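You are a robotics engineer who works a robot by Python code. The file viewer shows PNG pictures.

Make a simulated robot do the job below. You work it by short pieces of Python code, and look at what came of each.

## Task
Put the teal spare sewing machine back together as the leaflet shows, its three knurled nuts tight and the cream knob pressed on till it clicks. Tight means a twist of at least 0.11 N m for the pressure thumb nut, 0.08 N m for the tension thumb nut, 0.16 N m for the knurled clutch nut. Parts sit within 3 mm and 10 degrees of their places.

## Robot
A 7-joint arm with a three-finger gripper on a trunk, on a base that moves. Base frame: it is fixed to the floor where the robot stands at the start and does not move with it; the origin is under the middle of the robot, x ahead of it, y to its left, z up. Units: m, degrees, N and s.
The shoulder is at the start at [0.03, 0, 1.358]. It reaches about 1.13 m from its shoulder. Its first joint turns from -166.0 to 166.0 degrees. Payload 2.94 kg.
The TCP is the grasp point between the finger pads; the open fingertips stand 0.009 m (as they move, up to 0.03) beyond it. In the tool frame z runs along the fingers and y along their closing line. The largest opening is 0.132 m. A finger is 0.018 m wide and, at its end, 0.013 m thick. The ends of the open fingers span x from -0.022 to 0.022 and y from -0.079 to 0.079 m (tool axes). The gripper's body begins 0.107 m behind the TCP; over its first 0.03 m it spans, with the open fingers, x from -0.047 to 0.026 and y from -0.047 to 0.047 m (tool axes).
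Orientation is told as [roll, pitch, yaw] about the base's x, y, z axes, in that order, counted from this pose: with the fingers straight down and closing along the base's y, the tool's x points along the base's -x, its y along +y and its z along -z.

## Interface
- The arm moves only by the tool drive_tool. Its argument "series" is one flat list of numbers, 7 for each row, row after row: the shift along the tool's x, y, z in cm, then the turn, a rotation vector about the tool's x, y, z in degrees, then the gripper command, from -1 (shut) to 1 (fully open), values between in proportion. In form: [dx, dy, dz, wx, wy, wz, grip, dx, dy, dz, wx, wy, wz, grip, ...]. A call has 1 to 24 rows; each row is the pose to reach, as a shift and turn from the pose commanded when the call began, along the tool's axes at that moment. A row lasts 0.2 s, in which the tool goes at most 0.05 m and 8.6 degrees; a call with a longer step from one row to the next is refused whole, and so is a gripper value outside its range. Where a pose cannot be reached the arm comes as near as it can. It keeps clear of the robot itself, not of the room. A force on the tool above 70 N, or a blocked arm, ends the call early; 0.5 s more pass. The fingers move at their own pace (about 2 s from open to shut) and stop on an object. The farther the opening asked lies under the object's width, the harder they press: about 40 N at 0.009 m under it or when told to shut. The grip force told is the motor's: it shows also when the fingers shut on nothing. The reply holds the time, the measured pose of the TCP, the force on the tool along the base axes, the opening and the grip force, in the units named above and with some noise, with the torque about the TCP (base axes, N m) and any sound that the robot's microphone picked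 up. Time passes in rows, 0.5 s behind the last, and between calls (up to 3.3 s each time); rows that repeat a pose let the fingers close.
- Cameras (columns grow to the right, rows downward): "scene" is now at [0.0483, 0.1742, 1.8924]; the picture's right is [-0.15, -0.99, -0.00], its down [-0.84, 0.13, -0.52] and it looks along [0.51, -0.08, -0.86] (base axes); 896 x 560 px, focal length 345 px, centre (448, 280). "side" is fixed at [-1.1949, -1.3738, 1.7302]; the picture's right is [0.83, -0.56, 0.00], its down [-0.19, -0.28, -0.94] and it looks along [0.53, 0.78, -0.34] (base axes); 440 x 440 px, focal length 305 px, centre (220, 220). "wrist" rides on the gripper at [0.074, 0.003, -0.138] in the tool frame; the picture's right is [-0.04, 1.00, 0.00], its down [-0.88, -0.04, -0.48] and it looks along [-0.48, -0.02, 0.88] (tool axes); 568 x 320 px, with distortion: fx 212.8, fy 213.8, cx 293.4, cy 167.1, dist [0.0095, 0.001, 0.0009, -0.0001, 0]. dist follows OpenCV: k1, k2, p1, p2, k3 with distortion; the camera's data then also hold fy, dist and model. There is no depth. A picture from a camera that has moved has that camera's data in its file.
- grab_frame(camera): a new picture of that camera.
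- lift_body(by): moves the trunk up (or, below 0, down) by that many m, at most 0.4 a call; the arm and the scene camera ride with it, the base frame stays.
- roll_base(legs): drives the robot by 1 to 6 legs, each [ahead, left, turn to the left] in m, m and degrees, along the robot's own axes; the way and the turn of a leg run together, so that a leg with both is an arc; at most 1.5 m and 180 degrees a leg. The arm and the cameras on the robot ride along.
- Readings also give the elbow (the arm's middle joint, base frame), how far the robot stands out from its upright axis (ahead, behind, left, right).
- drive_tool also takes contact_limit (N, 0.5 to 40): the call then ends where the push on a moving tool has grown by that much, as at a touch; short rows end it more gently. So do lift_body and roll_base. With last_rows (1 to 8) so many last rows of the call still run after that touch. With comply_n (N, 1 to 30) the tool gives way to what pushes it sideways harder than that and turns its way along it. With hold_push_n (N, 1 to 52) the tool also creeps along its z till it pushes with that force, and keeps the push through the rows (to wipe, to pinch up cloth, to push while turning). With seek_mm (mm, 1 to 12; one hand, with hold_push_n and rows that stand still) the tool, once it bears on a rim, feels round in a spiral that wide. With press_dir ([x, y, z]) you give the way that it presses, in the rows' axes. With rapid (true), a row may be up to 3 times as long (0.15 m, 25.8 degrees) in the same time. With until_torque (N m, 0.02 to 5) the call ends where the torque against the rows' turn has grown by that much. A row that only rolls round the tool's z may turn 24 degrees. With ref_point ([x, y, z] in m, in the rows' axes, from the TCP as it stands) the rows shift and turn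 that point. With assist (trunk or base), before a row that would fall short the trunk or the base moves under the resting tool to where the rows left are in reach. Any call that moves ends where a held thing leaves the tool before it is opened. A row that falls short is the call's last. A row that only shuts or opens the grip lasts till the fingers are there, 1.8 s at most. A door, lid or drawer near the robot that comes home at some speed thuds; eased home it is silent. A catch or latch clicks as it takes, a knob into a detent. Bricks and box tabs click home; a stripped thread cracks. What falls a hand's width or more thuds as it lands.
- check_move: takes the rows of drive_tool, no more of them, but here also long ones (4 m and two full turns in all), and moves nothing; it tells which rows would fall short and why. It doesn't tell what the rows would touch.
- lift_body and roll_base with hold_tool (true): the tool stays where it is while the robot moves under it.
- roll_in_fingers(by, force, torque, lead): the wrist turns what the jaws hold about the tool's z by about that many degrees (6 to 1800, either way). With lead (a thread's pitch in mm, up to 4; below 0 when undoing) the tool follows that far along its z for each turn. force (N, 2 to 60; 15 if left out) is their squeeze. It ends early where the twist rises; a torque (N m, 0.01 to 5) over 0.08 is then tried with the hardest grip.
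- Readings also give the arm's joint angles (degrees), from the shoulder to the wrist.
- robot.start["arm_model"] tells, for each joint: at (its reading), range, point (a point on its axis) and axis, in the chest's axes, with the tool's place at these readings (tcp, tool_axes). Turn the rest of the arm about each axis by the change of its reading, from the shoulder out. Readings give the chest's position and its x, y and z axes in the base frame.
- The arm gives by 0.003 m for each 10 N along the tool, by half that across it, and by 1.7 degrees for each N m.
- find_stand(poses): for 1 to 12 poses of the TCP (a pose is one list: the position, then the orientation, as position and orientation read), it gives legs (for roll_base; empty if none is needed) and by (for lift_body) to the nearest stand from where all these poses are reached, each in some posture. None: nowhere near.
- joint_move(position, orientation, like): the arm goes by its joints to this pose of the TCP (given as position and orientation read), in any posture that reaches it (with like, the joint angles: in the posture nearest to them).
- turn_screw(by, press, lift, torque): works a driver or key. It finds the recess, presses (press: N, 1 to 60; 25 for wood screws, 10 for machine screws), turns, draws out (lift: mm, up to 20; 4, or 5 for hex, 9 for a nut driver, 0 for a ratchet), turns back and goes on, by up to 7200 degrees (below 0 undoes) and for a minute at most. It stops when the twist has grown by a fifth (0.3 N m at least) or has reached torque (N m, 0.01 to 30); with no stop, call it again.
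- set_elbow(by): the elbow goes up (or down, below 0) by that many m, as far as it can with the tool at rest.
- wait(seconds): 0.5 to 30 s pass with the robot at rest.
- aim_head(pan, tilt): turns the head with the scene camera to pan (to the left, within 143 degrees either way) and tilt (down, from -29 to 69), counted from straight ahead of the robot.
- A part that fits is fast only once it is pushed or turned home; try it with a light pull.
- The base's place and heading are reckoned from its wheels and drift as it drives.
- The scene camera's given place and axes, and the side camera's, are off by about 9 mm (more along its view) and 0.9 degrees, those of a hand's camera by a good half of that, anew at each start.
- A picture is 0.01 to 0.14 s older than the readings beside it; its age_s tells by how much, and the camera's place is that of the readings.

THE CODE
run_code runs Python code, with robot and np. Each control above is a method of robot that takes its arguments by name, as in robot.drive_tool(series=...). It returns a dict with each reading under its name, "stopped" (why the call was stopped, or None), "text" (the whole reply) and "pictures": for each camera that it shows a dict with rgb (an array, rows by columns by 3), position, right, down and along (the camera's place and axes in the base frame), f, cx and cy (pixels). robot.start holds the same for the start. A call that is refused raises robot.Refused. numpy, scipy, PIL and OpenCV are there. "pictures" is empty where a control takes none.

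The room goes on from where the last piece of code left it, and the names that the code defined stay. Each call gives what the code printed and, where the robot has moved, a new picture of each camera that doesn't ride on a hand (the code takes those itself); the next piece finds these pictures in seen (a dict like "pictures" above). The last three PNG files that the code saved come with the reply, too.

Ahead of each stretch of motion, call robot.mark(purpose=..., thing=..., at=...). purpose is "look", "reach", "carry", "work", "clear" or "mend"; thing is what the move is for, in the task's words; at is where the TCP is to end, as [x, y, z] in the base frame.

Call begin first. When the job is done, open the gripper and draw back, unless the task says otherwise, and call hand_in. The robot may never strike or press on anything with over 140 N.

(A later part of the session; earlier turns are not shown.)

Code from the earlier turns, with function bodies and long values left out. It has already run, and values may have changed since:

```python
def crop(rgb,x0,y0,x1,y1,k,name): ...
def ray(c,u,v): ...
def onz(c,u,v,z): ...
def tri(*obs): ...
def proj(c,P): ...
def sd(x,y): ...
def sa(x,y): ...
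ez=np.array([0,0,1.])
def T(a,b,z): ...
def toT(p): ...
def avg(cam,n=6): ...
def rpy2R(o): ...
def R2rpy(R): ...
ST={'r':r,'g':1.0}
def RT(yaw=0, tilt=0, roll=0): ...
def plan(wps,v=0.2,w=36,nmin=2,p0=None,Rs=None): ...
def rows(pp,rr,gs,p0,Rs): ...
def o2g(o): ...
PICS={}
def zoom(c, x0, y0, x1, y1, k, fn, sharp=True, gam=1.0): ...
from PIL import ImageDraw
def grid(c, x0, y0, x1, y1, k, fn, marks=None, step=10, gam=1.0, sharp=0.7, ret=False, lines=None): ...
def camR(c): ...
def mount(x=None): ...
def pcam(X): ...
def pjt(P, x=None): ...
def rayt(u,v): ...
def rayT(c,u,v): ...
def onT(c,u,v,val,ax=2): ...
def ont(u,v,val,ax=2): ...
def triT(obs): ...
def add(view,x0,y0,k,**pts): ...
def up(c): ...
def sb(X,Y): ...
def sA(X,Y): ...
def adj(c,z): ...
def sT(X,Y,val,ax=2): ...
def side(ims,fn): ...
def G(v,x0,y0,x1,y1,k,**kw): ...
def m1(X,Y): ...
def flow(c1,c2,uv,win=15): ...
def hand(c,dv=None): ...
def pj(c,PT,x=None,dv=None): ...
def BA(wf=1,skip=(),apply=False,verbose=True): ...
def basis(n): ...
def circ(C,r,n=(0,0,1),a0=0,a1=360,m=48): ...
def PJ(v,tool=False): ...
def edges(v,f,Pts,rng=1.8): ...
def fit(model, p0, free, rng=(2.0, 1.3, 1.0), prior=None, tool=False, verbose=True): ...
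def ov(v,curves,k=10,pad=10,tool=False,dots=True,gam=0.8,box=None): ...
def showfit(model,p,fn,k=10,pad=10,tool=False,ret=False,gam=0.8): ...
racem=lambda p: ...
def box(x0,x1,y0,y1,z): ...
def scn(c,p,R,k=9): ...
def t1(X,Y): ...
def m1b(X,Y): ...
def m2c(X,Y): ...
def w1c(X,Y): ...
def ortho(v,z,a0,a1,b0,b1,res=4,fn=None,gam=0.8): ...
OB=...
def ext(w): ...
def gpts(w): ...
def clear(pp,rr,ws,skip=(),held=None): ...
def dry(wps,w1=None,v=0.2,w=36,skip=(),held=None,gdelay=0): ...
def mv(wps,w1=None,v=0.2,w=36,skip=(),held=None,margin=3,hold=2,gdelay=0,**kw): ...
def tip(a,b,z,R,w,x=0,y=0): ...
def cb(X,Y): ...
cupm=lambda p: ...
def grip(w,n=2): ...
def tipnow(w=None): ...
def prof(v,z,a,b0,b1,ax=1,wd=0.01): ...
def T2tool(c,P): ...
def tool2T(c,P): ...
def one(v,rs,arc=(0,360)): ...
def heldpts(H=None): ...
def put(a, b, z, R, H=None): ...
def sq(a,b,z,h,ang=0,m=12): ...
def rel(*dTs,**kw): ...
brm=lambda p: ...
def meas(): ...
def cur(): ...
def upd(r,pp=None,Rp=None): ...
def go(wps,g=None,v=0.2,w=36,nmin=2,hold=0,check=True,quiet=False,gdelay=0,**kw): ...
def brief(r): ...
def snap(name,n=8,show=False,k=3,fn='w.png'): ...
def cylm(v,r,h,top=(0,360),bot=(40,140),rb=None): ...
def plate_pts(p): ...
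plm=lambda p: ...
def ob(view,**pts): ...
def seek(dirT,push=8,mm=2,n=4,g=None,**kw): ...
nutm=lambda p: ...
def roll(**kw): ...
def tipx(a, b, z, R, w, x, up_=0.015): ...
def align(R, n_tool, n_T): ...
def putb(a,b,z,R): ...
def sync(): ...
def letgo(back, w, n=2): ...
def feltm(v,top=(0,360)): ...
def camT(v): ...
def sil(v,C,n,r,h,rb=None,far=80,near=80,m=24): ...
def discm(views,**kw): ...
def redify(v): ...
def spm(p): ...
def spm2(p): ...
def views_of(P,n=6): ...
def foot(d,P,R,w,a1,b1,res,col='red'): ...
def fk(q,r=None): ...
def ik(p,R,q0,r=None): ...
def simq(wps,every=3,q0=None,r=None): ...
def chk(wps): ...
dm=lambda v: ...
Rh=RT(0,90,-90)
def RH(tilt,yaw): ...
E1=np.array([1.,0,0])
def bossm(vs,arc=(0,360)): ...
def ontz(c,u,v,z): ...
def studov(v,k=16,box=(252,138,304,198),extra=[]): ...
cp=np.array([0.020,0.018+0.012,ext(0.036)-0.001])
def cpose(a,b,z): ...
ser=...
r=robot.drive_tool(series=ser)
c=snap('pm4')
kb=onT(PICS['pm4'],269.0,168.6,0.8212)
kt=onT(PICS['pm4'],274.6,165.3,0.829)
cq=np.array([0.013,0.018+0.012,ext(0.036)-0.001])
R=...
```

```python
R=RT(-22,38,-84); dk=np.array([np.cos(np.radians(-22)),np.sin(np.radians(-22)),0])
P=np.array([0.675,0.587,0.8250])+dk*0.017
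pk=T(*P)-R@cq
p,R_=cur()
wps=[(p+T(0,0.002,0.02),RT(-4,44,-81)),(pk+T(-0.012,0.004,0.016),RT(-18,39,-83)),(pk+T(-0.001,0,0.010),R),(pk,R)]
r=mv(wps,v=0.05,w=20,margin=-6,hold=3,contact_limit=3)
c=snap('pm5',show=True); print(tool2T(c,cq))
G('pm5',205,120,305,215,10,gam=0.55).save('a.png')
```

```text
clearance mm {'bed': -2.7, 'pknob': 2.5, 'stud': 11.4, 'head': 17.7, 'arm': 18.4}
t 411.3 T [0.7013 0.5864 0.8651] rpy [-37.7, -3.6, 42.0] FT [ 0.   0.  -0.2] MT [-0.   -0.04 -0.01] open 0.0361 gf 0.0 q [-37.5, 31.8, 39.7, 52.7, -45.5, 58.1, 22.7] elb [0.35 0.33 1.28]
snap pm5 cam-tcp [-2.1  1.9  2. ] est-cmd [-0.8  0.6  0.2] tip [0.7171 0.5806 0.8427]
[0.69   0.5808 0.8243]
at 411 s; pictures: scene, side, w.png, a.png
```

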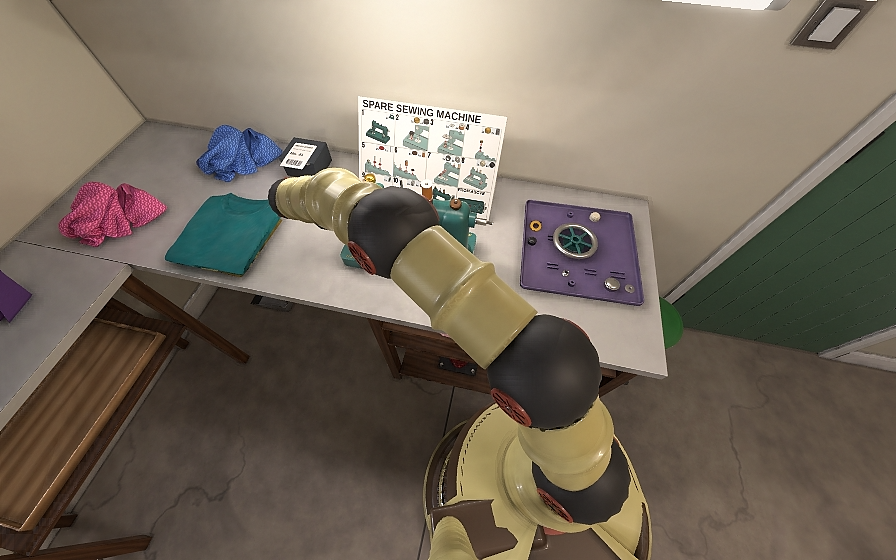

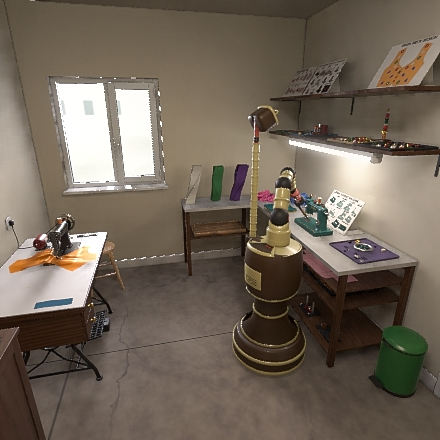

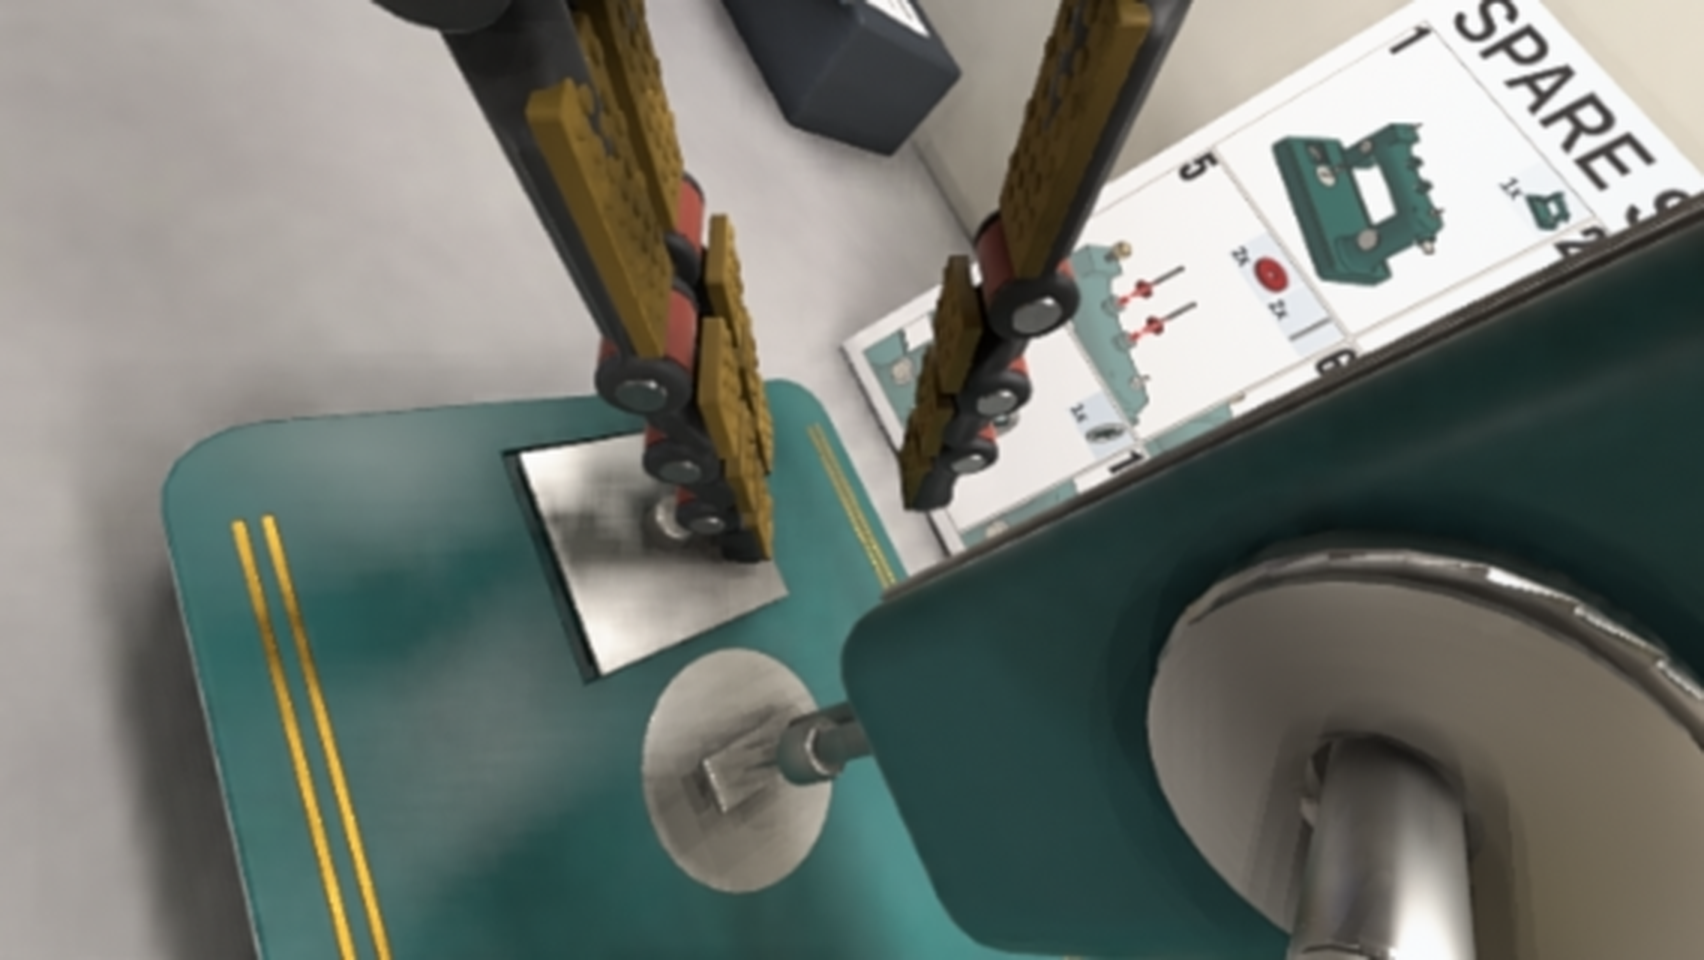

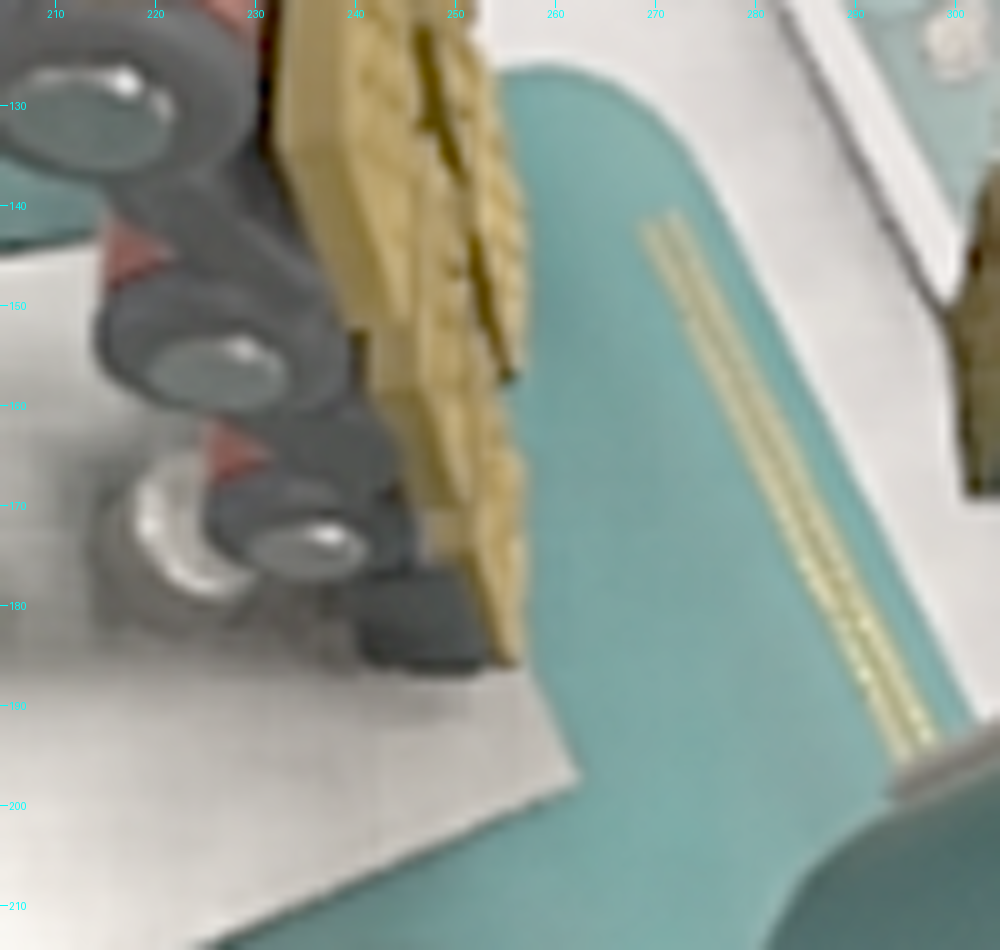

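```python
r=rel((-0.0165,0.004,-0.0005),v=0.012,contact_limit=2.5,hold=2)
c=snap('pm6'); print(tool2T(c,cq))
side([G('pm6',175,130,285,240,8,gam=0.6),ortho('pm6',0.8195,0.63,0.715,0.545,0.63,res=10,gam=0.6)],'a.png')
```

```text
t 413.7 T [0.6856 0.5897 0.8665] rpy [-37.7, -3.6, 42.0] FT [ 0.2 -0.8  1. ] MT [-0.02  0.    0.01] open 0.0363 gf 0.1 q [-38.8, 31.0, 40.2, 53.6, -45.5, 58.5, 23.9] elb [0.35 0.33 1.28]
snap pm6 cam-tcp [-1.9  1.7  0.8] est-cmd [-0.   0.   0.8] tip [0.7016 0.5837 0.8435]
[0.6745 0.584  0.8251]
at 414 s; pictures: scene, side, a.png
```

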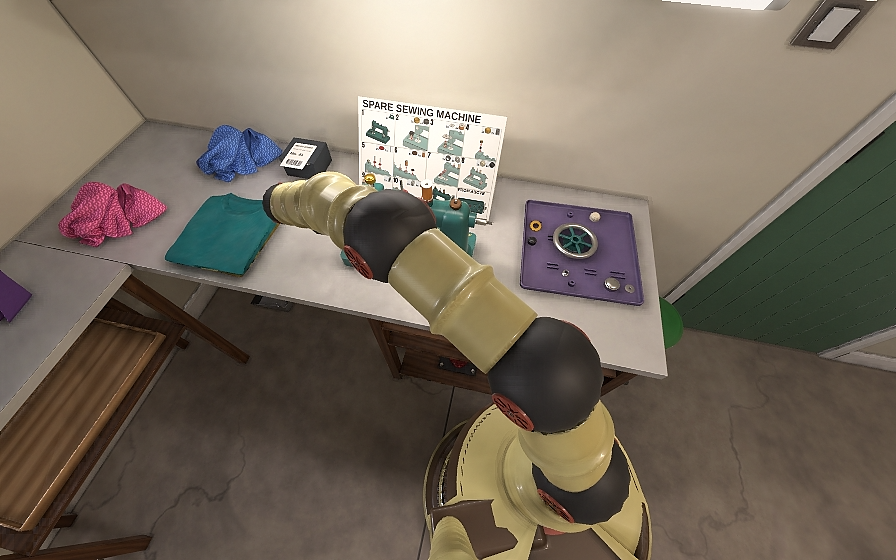

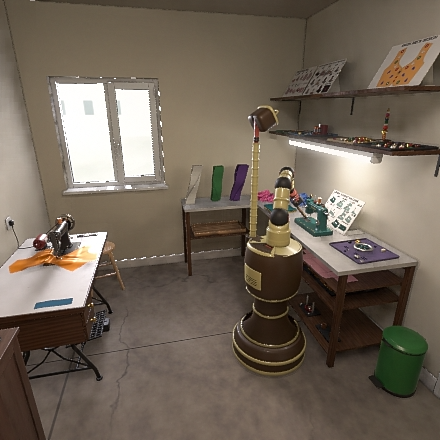

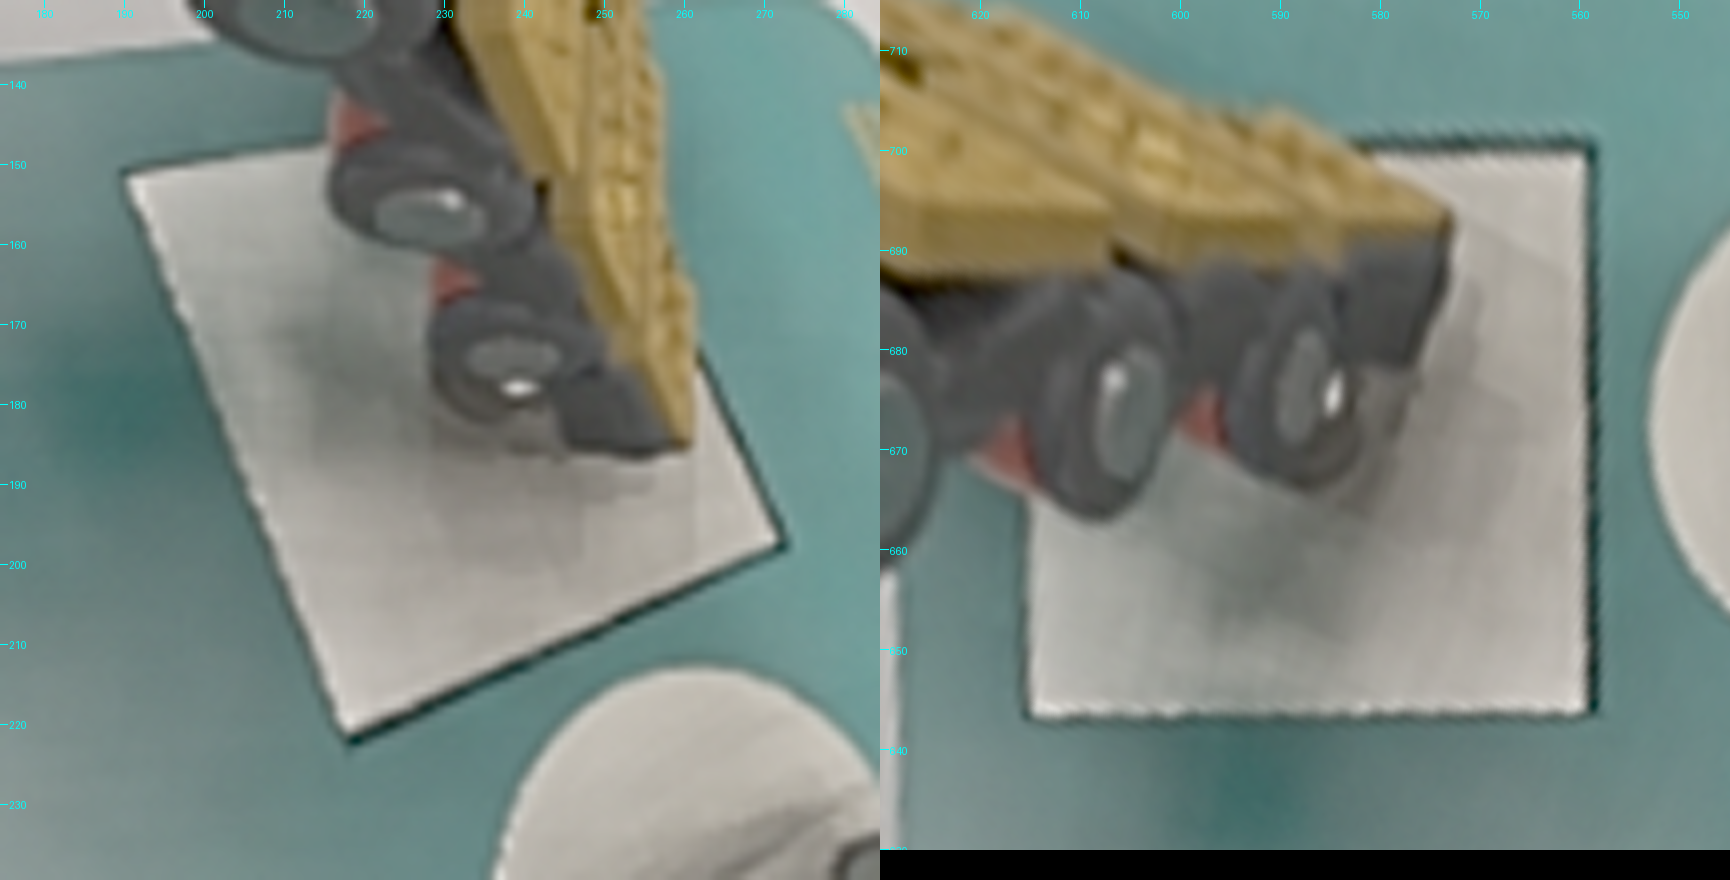

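```python
OB['pknob']=(0.666,0.677,0.582,0.593,0.82,0.827)
OB['clutch']=(0.668,0.708,-0.143,-0.102,0.78,0.803)
Rd=RT(75,0)
gp=tip(0.689,-0.173,0.7845,Rd,0.036)
hov=gp+T(0,0,0.020)
robot.mark(purpose='reach',thing='tension disc',at=[float(x) for x in gp])
p,R=cur()
wps=[(p+T(-0.004,0.002,0.018),R),(T(0.62,0.60,0.905),RT(-15,40,-84)),(T(0.545,0.53,0.92),RT(-5,38,-84)),(T(0.54,0.36,0.94),RH(26,82)),(T(0.58,0.10,0.94),RH(8,78)),(T(0.675,-0.13,0.885),RH(1,75)),(hov,Rd)]
Q=simq(wps)
r=mv(wps,v=0.2,margin=-1,hold=3,skip=('pknob',))
c=snap('e1',show=True)
```

```text
0 [0.683 0.592 0.878] [-39.  30.  40.  54. -45.  59.  23.] elb [0.35 0.34 1.29] wr [0.53 0.65 1.09]
3 [0.583 0.584 0.912] [-46.  14.  47.  67. -50.  54.  26.] elb [0.28 0.3  1.35] wr [0.42 0.62 1.12]
6 [0.542 0.476 0.929] [-43.  -7.  52.  88. -49.  43.  20.] elb [0.25 0.19 1.41] wr [0.39 0.49 1.15]
9 [0.54  0.349 0.94 ] [-30. -20.  49. 106. -36.  34.  -2.] elb [0.22 0.1  1.45] wr [0.43 0.35 1.18]
12 [0.553 0.225 0.94 ] [-10. -22.  41. 117. -17.  31. -35.] elb [0.2  0.06 1.46] wr [0.48 0.23 1.2 ]
15 [0.579 0.105 0.94 ] [ 12. -18.  37. 116.  -2.  36. -67.] elb [0.22 0.05 1.47] wr [0.54 0.11 1.21]
18 [ 0.622 -0.013  0.927] [ 29.  -9.  37. 108.   2.  40. -86.] elb [0.28 0.03 1.46] wr [ 0.6  -0.01  1.19]
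21 [ 0.671 -0.12   0.89 ] [ 40.   5.  36.  95.   1.  43. -95.] elb [ 0.36 -0.02  1.43] wr [ 0.66 -0.12  1.16]
24 [ 0.689 -0.173  0.834] [ 44.  14.  37.  89.   1.  41. -99.] elb [ 0.41 -0.05  1.39] wr [ 0.69 -0.17  1.1 ]
clearance mm {'clutch': 2.4, 'bed': 14.4, 'head': 16.2, 'stud': 19.7, 'arm': 22.0}
t 420.7 T [ 0.6864 -0.1723  0.8317] rpy [-0.2, -0.2, 53.6] FT [ 0.1 -0.4  0.1] MT [-0.01 -0.   -0.02] open 0.0359 gf 0.1 q [43.9, 13.4, 35.7, 90.9, 0.4, 39.9, -97.8] elb [ 0.41 -0.06  1.39]
snap e1 cam-tcp [-0.7  1.7  1.2] est-cmd [-0.3  0.8  0.6] tip [ 0.6861 -0.1714  0.8026]
at 421 s; pictures: scene, side, w.png
```

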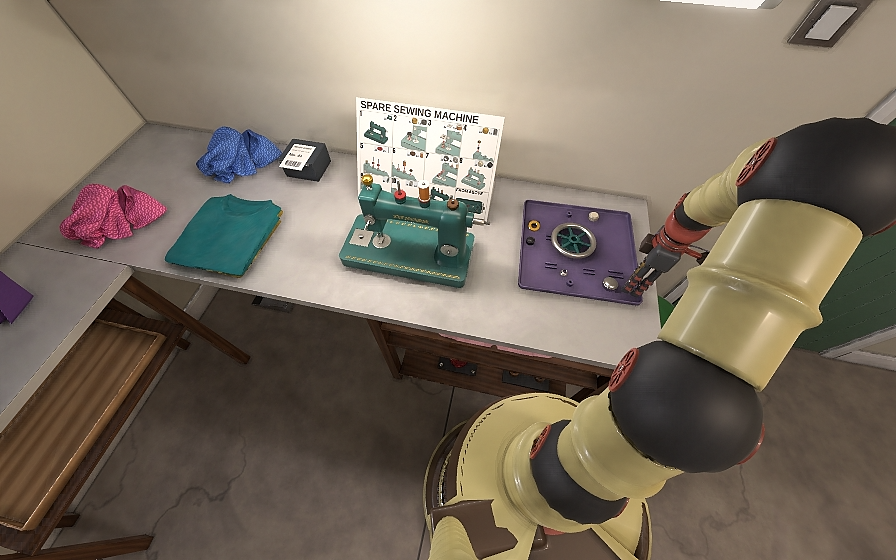

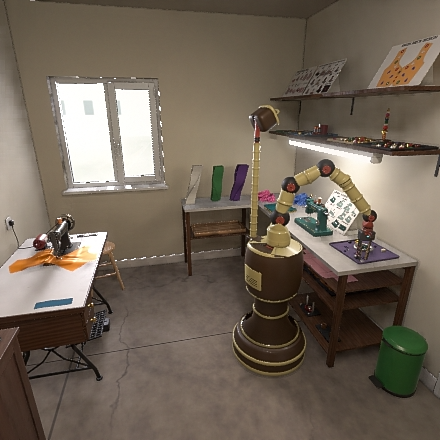

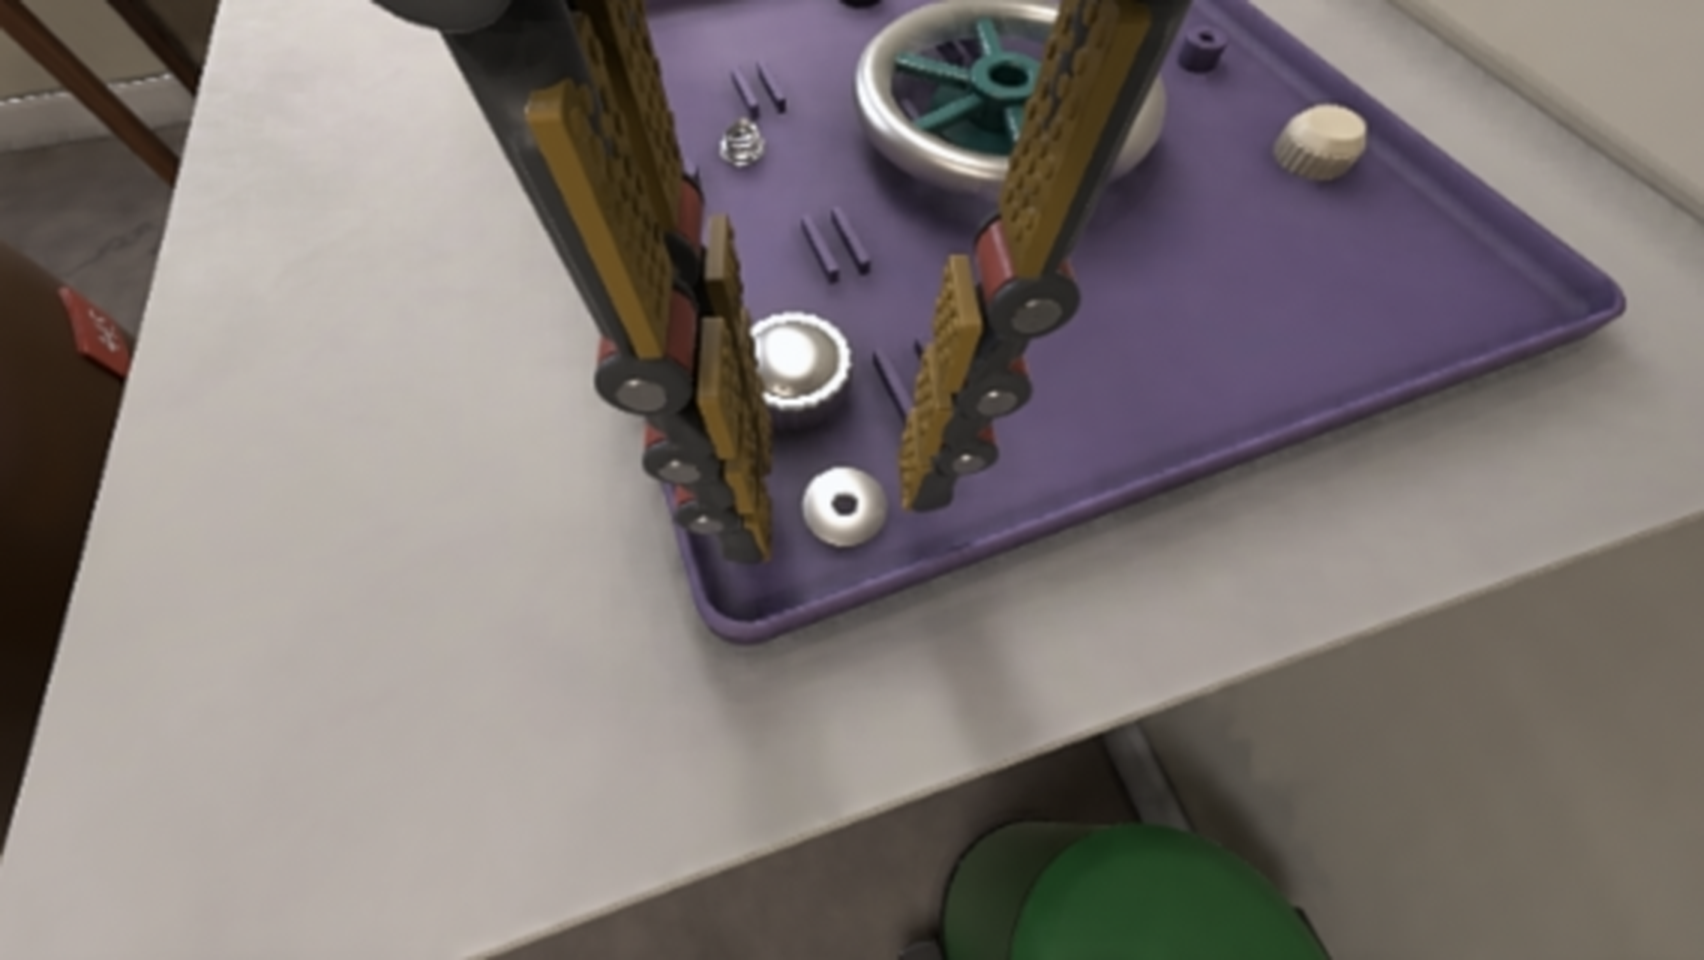

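```python
pd=fit(one('e1',['ro']),dict(a=0.689,b=-0.173,z=0.7845,ro=0.0131),['a','b'],rng=(2.5,1.3,1.0))
print(T2tool(c,[pd['a'],pd['b'],pd['z']]))
ims=[]
for v in ['e1','fe2']:
    o=ortho(v,0.7855,0.64,0.74,-0.215,-0.10,res=7); d=ImageDraw.Draw(o)
    foot(d,toT(tip(pd['a'],pd['b'],0.78,Rd,0.036,x=-0.001)),Rd,0.036,0.74,-0.10,7); ims.append(o)
side(ims,'a.png')
```

```text
{'a': 0.6893, 'b': -0.1705, 'z': 0.7845, 'ro': 0.0131} rms px 0.19
[-0.0017 -0.0029  0.0478]
at 421 s; pictures: a.png
```

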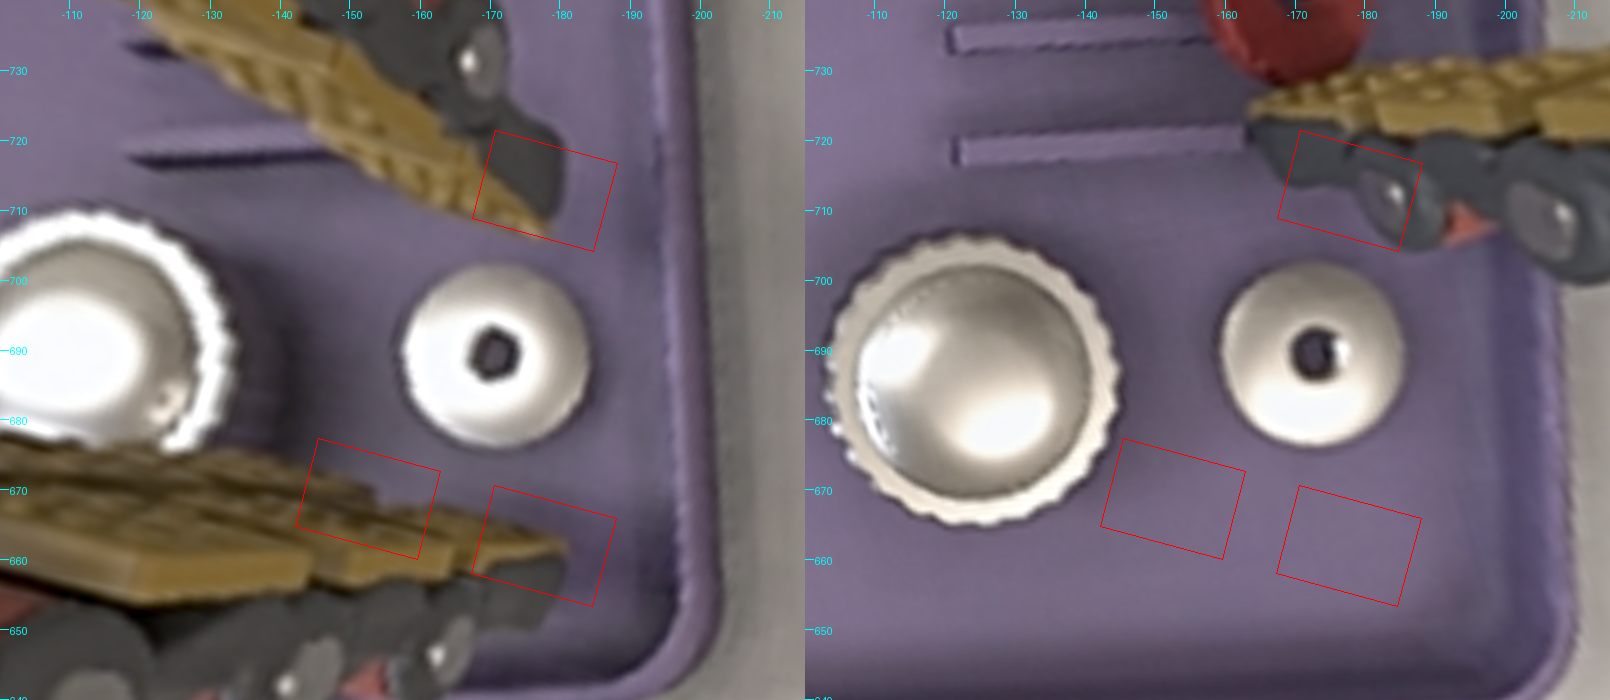

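```python
ims=[]
for v in ['fe5','so4','br1']:
    o=ortho(v,0.7855,0.66,0.75,-0.20,-0.11,res=7); d=ImageDraw.Draw(o)
    foot(d,toT(tip(pd['a'],pd['b'],0.78,Rd,0.036,x=-0.001)),Rd,0.036,0.75,-0.11,7); ims.append(o)
side(ims,'a.png')
```

```text
at 421 s; pictures: a.png
```

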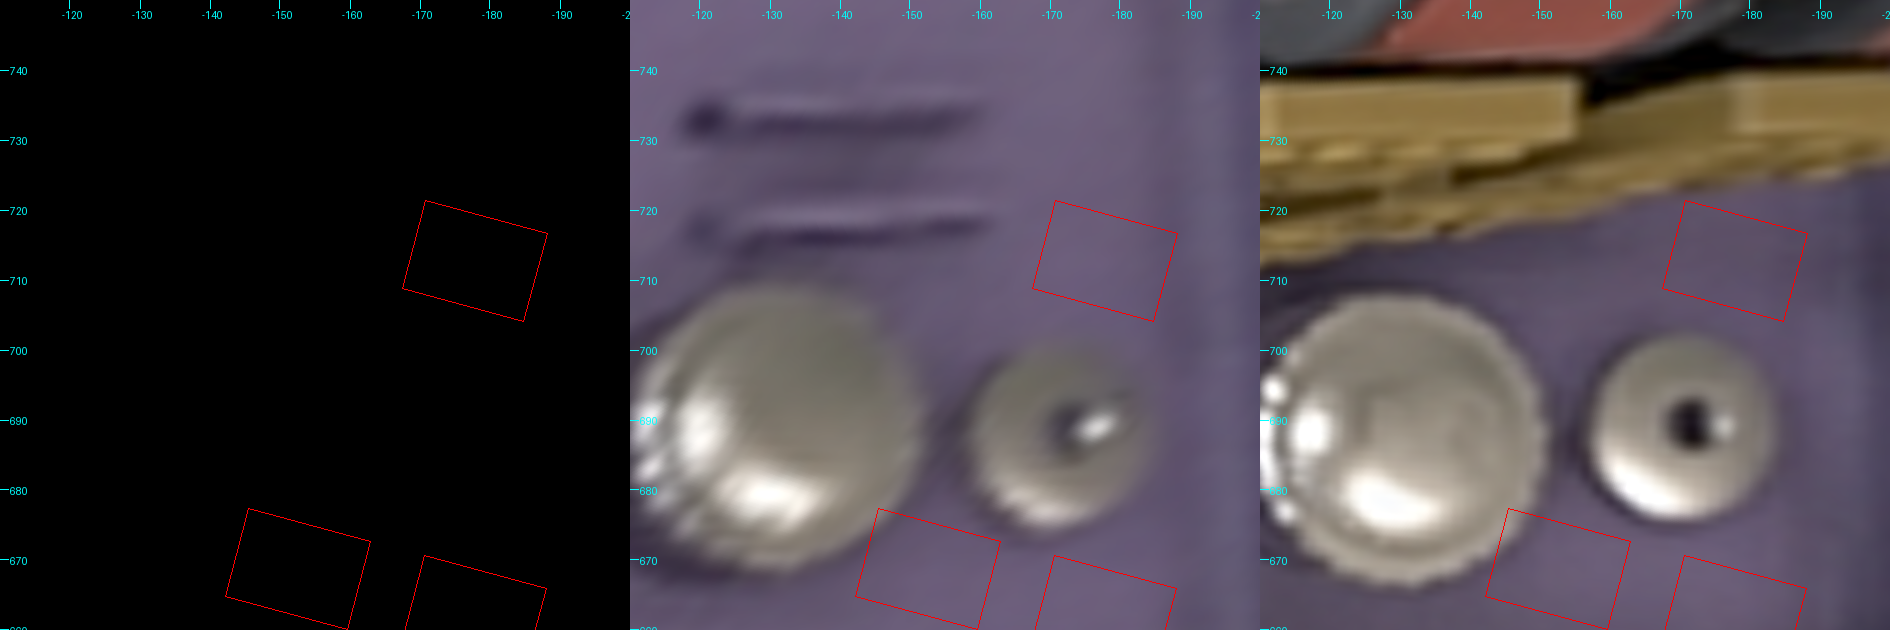

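```python
gp=tip(pd['a'],pd['b'],0.7805,Rd,0.036,x=-0.001)
r=go([(gp+T(0,0,0.016),Rd),(gp,Rd)],v=0.015,hold=2,check=False,contact_limit=2)
c=snap('e2')
pd2=fit(one('e2',['ro']),dict(pd),['a','b'],rng=(2,1.3,1.0))
dt=T2tool(c,[pd2['a'],pd2['b'],pd2['z']]); print(dt)
if r['stopped'] and dt[2]<0.0315 and abs(dt[0]+0.001)<0.002:
    g=o2g(0.0226)
    r=upd(robot.drive_tool(series=[0,0,0.06,0,0,0,g]*4)); ST['g']=g; brief(r)
    c=snap('e3')
    pd3=fit(discm(['e3'],far=62,near=62),dict(pd2,na=0,nb=0,h=0),['a','b'],rng=(2,1.3,1.0))
    print(T2tool(c,[pd3['a'],pd3['b'],pd3['z']]))
    side([showfit(one('e2',['ro']),pd2,None,k=12,pad=20,ret=True)[0],showfit(discm(['e3'],far=62,near=62),pd3,None,k=12,pad=20,ret=True)[0]],'a.png')
else: showfit(one('e2',['ro']),pd2,'a.png',k=12,pad=22)
```

```text
t 422.9 T [ 0.6915 -0.1727  0.8138] rpy [-0.1, -0.2, 53.6] FT [-0.3 -0.6  0. ] MT [ 0.03  0.01 -0.02] open 0.0364 gf 0.0 q [43.7, 15.2, 36.3, 90.0, 0.4, 38.4, -97.6] elb [ 0.42 -0.06  1.38]
   >> stopped in row 8: the force on the tool changed by as much as was asked; the commanded pose now lies on the row's line, as far along as the tool got
snap e2 cam-tcp [-1.8  1.5  0.5] est-cmd [-0.9  0.8  0.3] tip [ 0.6905 -0.1719  0.7844]
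{'a': 0.6897, 'b': -0.1716, 'z': 0.7845, 'ro': 0.0131} rms px 0.16
[-0.      0.0009  0.0296]
t 424.2 T [ 0.6915 -0.1731  0.8133] rpy [-0.1, -0.2, 53.6] FT [ 0.1 -0.2  0.4] MT [ 0.   -0.01  0.  ] open 0.0252 gf 9.6 q [43.7, 15.3, 36.3, 89.9, 0.4, 38.4, -97.7] elb [ 0.42 -0.06  1.38]
snap e3 cam-tcp [-1.8  1.7  0.5] est-cmd [ 0.1 -0.3 -0.5] tip [ 0.6906 -0.1722  0.7835]
{'a': 0.6903, 'b': -0.1717, 'z': 0.7845, 'ro': 0.0131, 'na': 0.0, 'nb': 0.0, 'h': 0.0} rms px 0.1
[-0.0004  0.0004  0.0291]
at 424 s; pictures: scene, side, a.png
```

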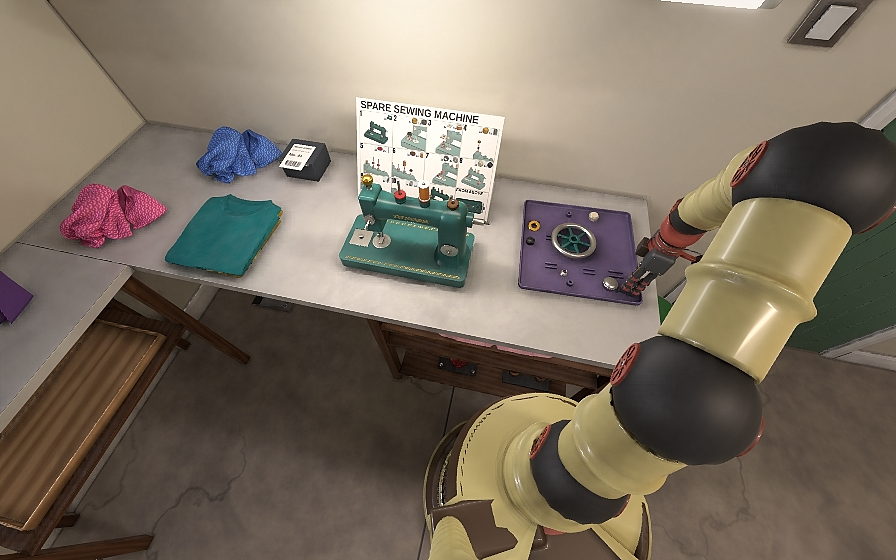

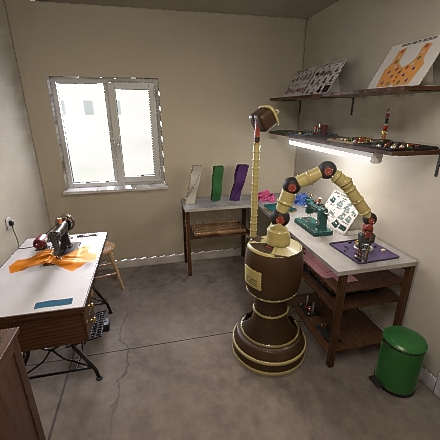

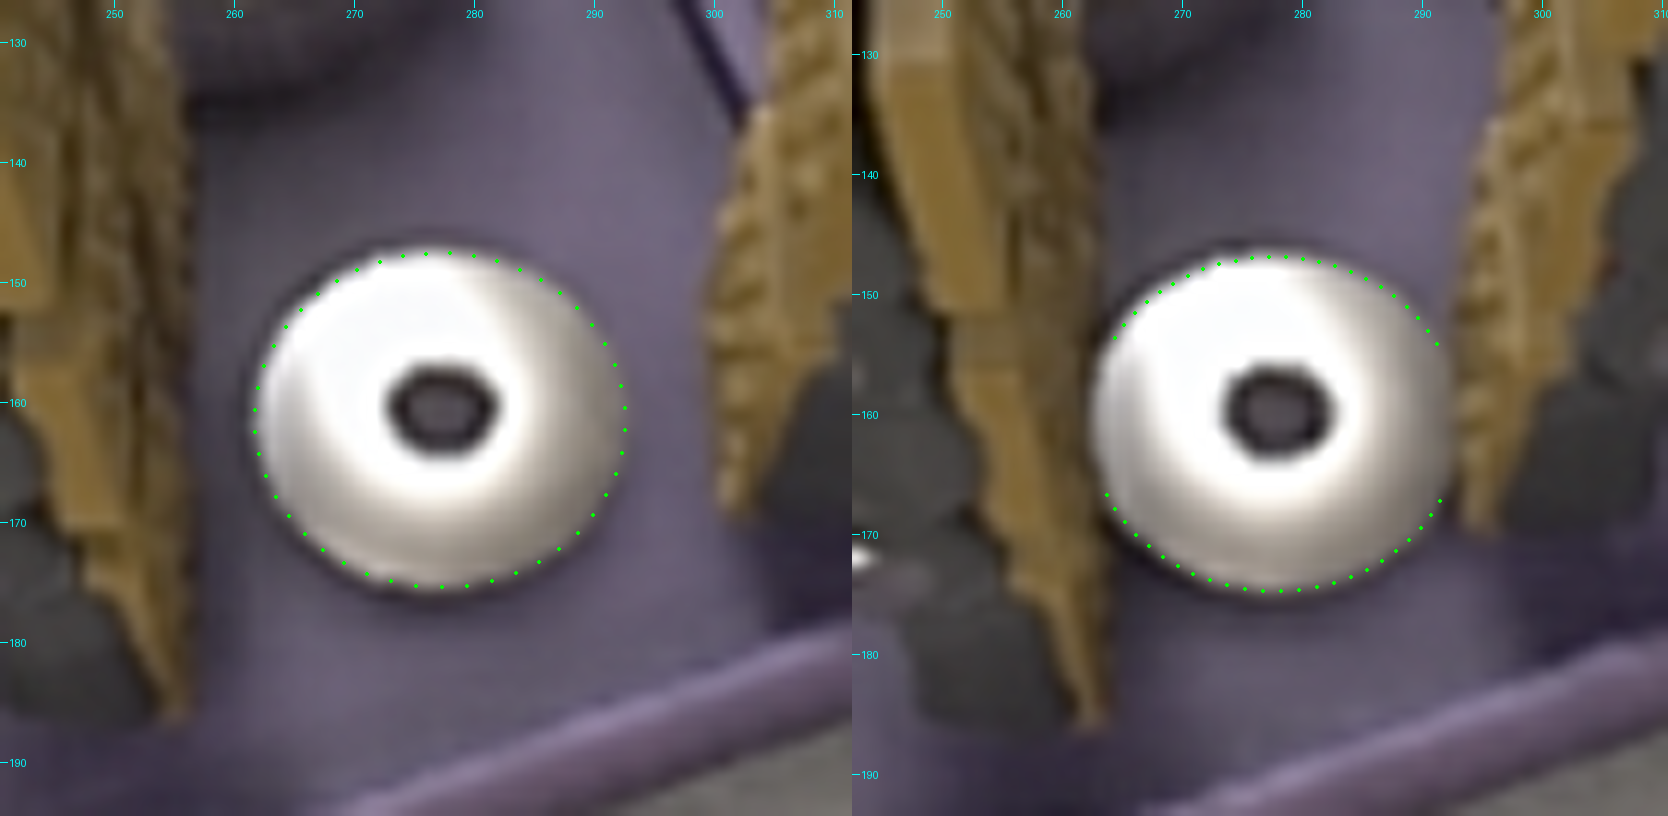

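```python
for v,uv in [('d7',(277.6,150.2)),('d8',(279.3,141.3))]:
    cc=PICS[v]; cT=tool2T(cc,np.array([-0.0006,0.0003,0.0295])); print(v,onT(cc,*uv,cT[1],1))
HELD={'c':T2tool(c,[pd3['a'],pd3['b'],pd3['z']]),'n':hand(c)[1].T@ez,'h':0.0015,'r':0.013}
HELD['b']=HELD['c']-HELD['n']*0.0015
robot.mark(purpose='carry',thing='tension disc',at=[float(x) for x in put(0.632,0.525,0.949,Rh)])
pre=put(0.596,0.5253,0.9494,Rh)
p,R=cur()
wps=[(p+T(-0.001,0,0.04),R),(T(0.63,-0.03,0.93),RH(4,77)),(T(0.56,0.22,0.975),RH(26,82)),(T(0.535,0.43,0.962),RH(68,88)),(pre+T(-0.02,-0.008,0.002),RH(88,90)),(pre,Rh)]
r=mv(wps,held=heldpts(),v=0.2,w=34,hold=3,margin=1)
c=snap('e4'); cT=tool2T(c,HELD['c']); print(cT)
def studov(v,k=16,box=(252,138,304,198),extra=[]):
    cur_=[circ([0.6382,0.5255,0.9495],0.0139,E1),circ([0.6045,0.5253,0.9494],0.0025,E1,m=12)]+extra
    return [ov(v,cur_,k=k,box=box),G(v,*box,k,gam=0.8)]
side(studov('e4'),'a.png')
```

```text
d7 [0.6043 0.5248 0.9498]
d8 [0.6037 0.526  0.9489]
clearance mm {'clutch': 1.4, 'stud': 8.8, 'table': 15.0}
t 431.1 T [0.5674 0.5232 0.9519] rpy [-89.6, 0.2, 68.9] FT [0.2 0.2 0. ] MT [0.03 0.02 0.  ] open 0.0252 gf 8.8 q [-54.8, 1.4, 79.8, 65.2, -101.8, 82.0, 57.3] elb [0.24 0.26 1.28]
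snap e4 cam-tcp [ 0.3  2.  -1.4] est-cmd [0.4 0.2 0.3] tip [0.5976 0.5243 0.951 ]
[0.5966 0.5247 0.9507]
at 431 s; pictures: scene, side, a.png
```

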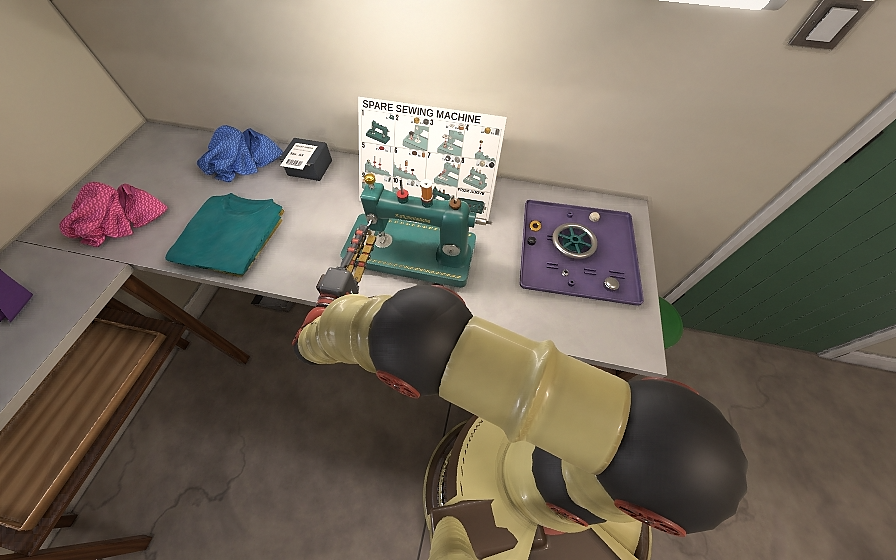

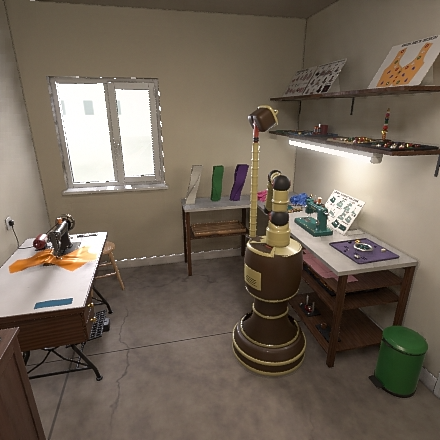

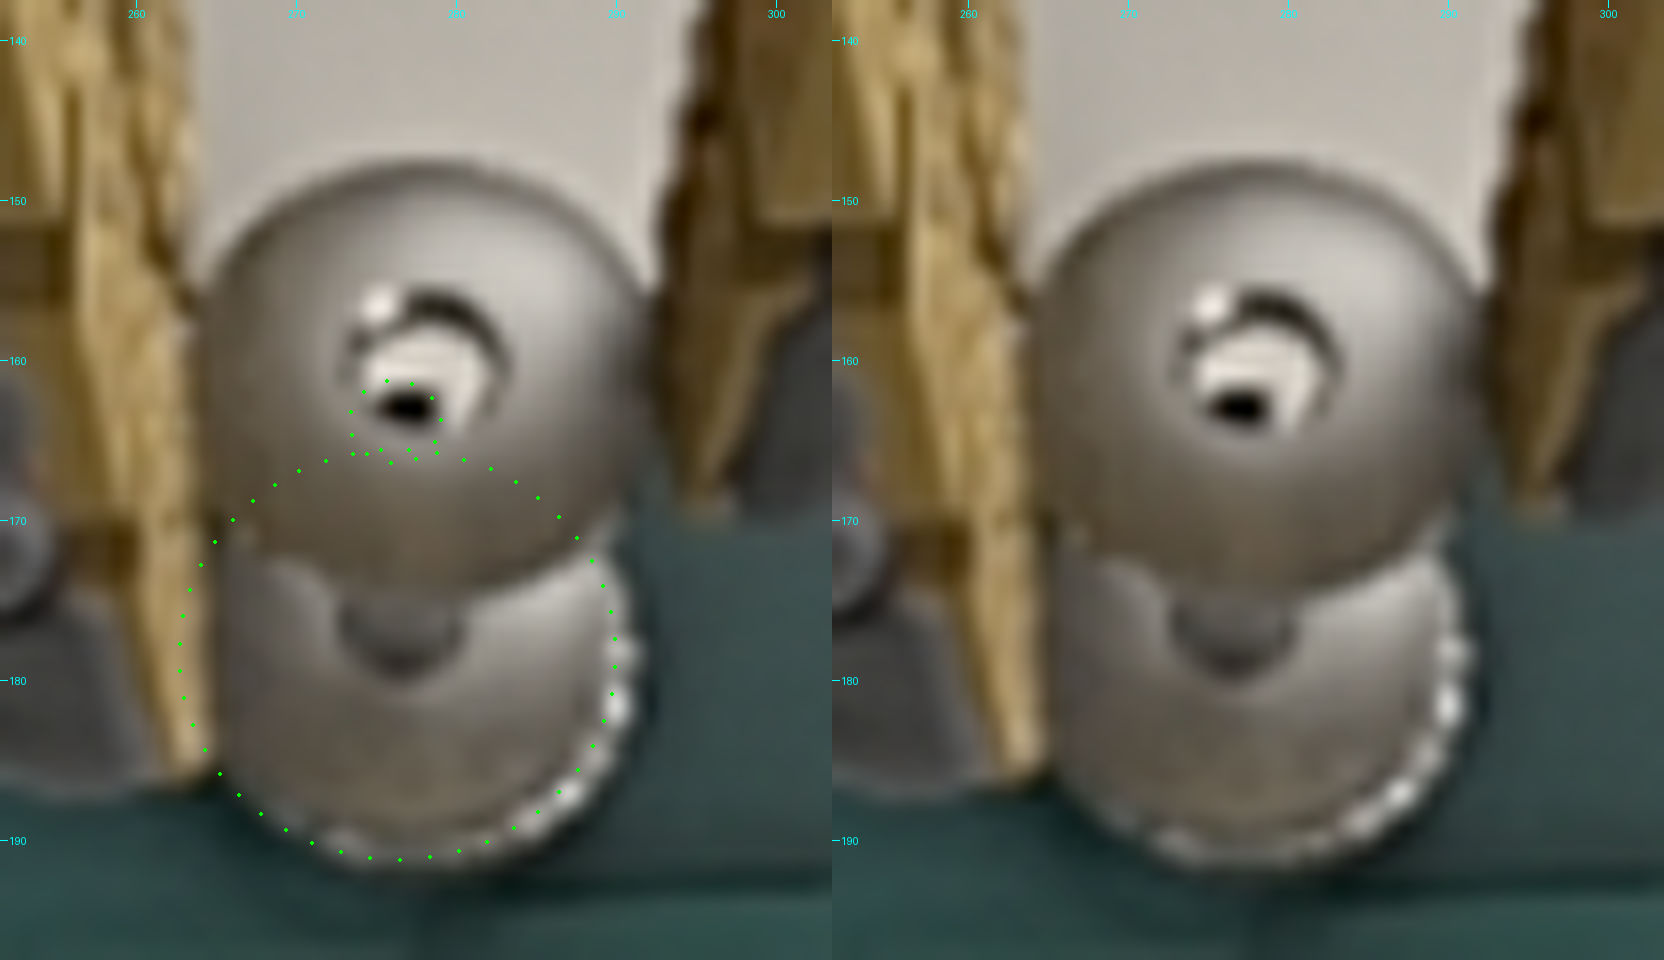

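```python
r=rel((0.003,0.0005,-0.0013),(0.012,0.0005,-0.0014),(0.040,0.0007,-0.0014),v=0.02,contact_limit=4,hold=2)
c=snap('e5'); cT=tool2T(c,HELD['c']); print(cT)
side(studov('e5',box=(252,126,304,186)),'a.png')
```

```text
t 433.1 T [0.5873 0.5246 0.9503] rpy [-89.6, 0.2, 68.9] FT [-0.5 -0.6  0. ] MT [-0.02 -0.02  0.  ] open 0.0252 gf 9.6 q [-52.7, 2.5, 79.3, 64.3, -103.5, 80.8, 57.3] elb [0.25 0.27 1.27]
   >> stopped in row 8: the force on the tool changed by as much as was asked; the commanded pose now lies on the row's line, as far along as the tool got
snap e5 cam-tcp [-1.2  0.2 -1.8] est-cmd [-0.6  0.1 -0.9] tip [0.6167 0.5248 0.9493]
[0.6157 0.5252 0.9489]
at 433 s; pictures: scene, side, a.png
```

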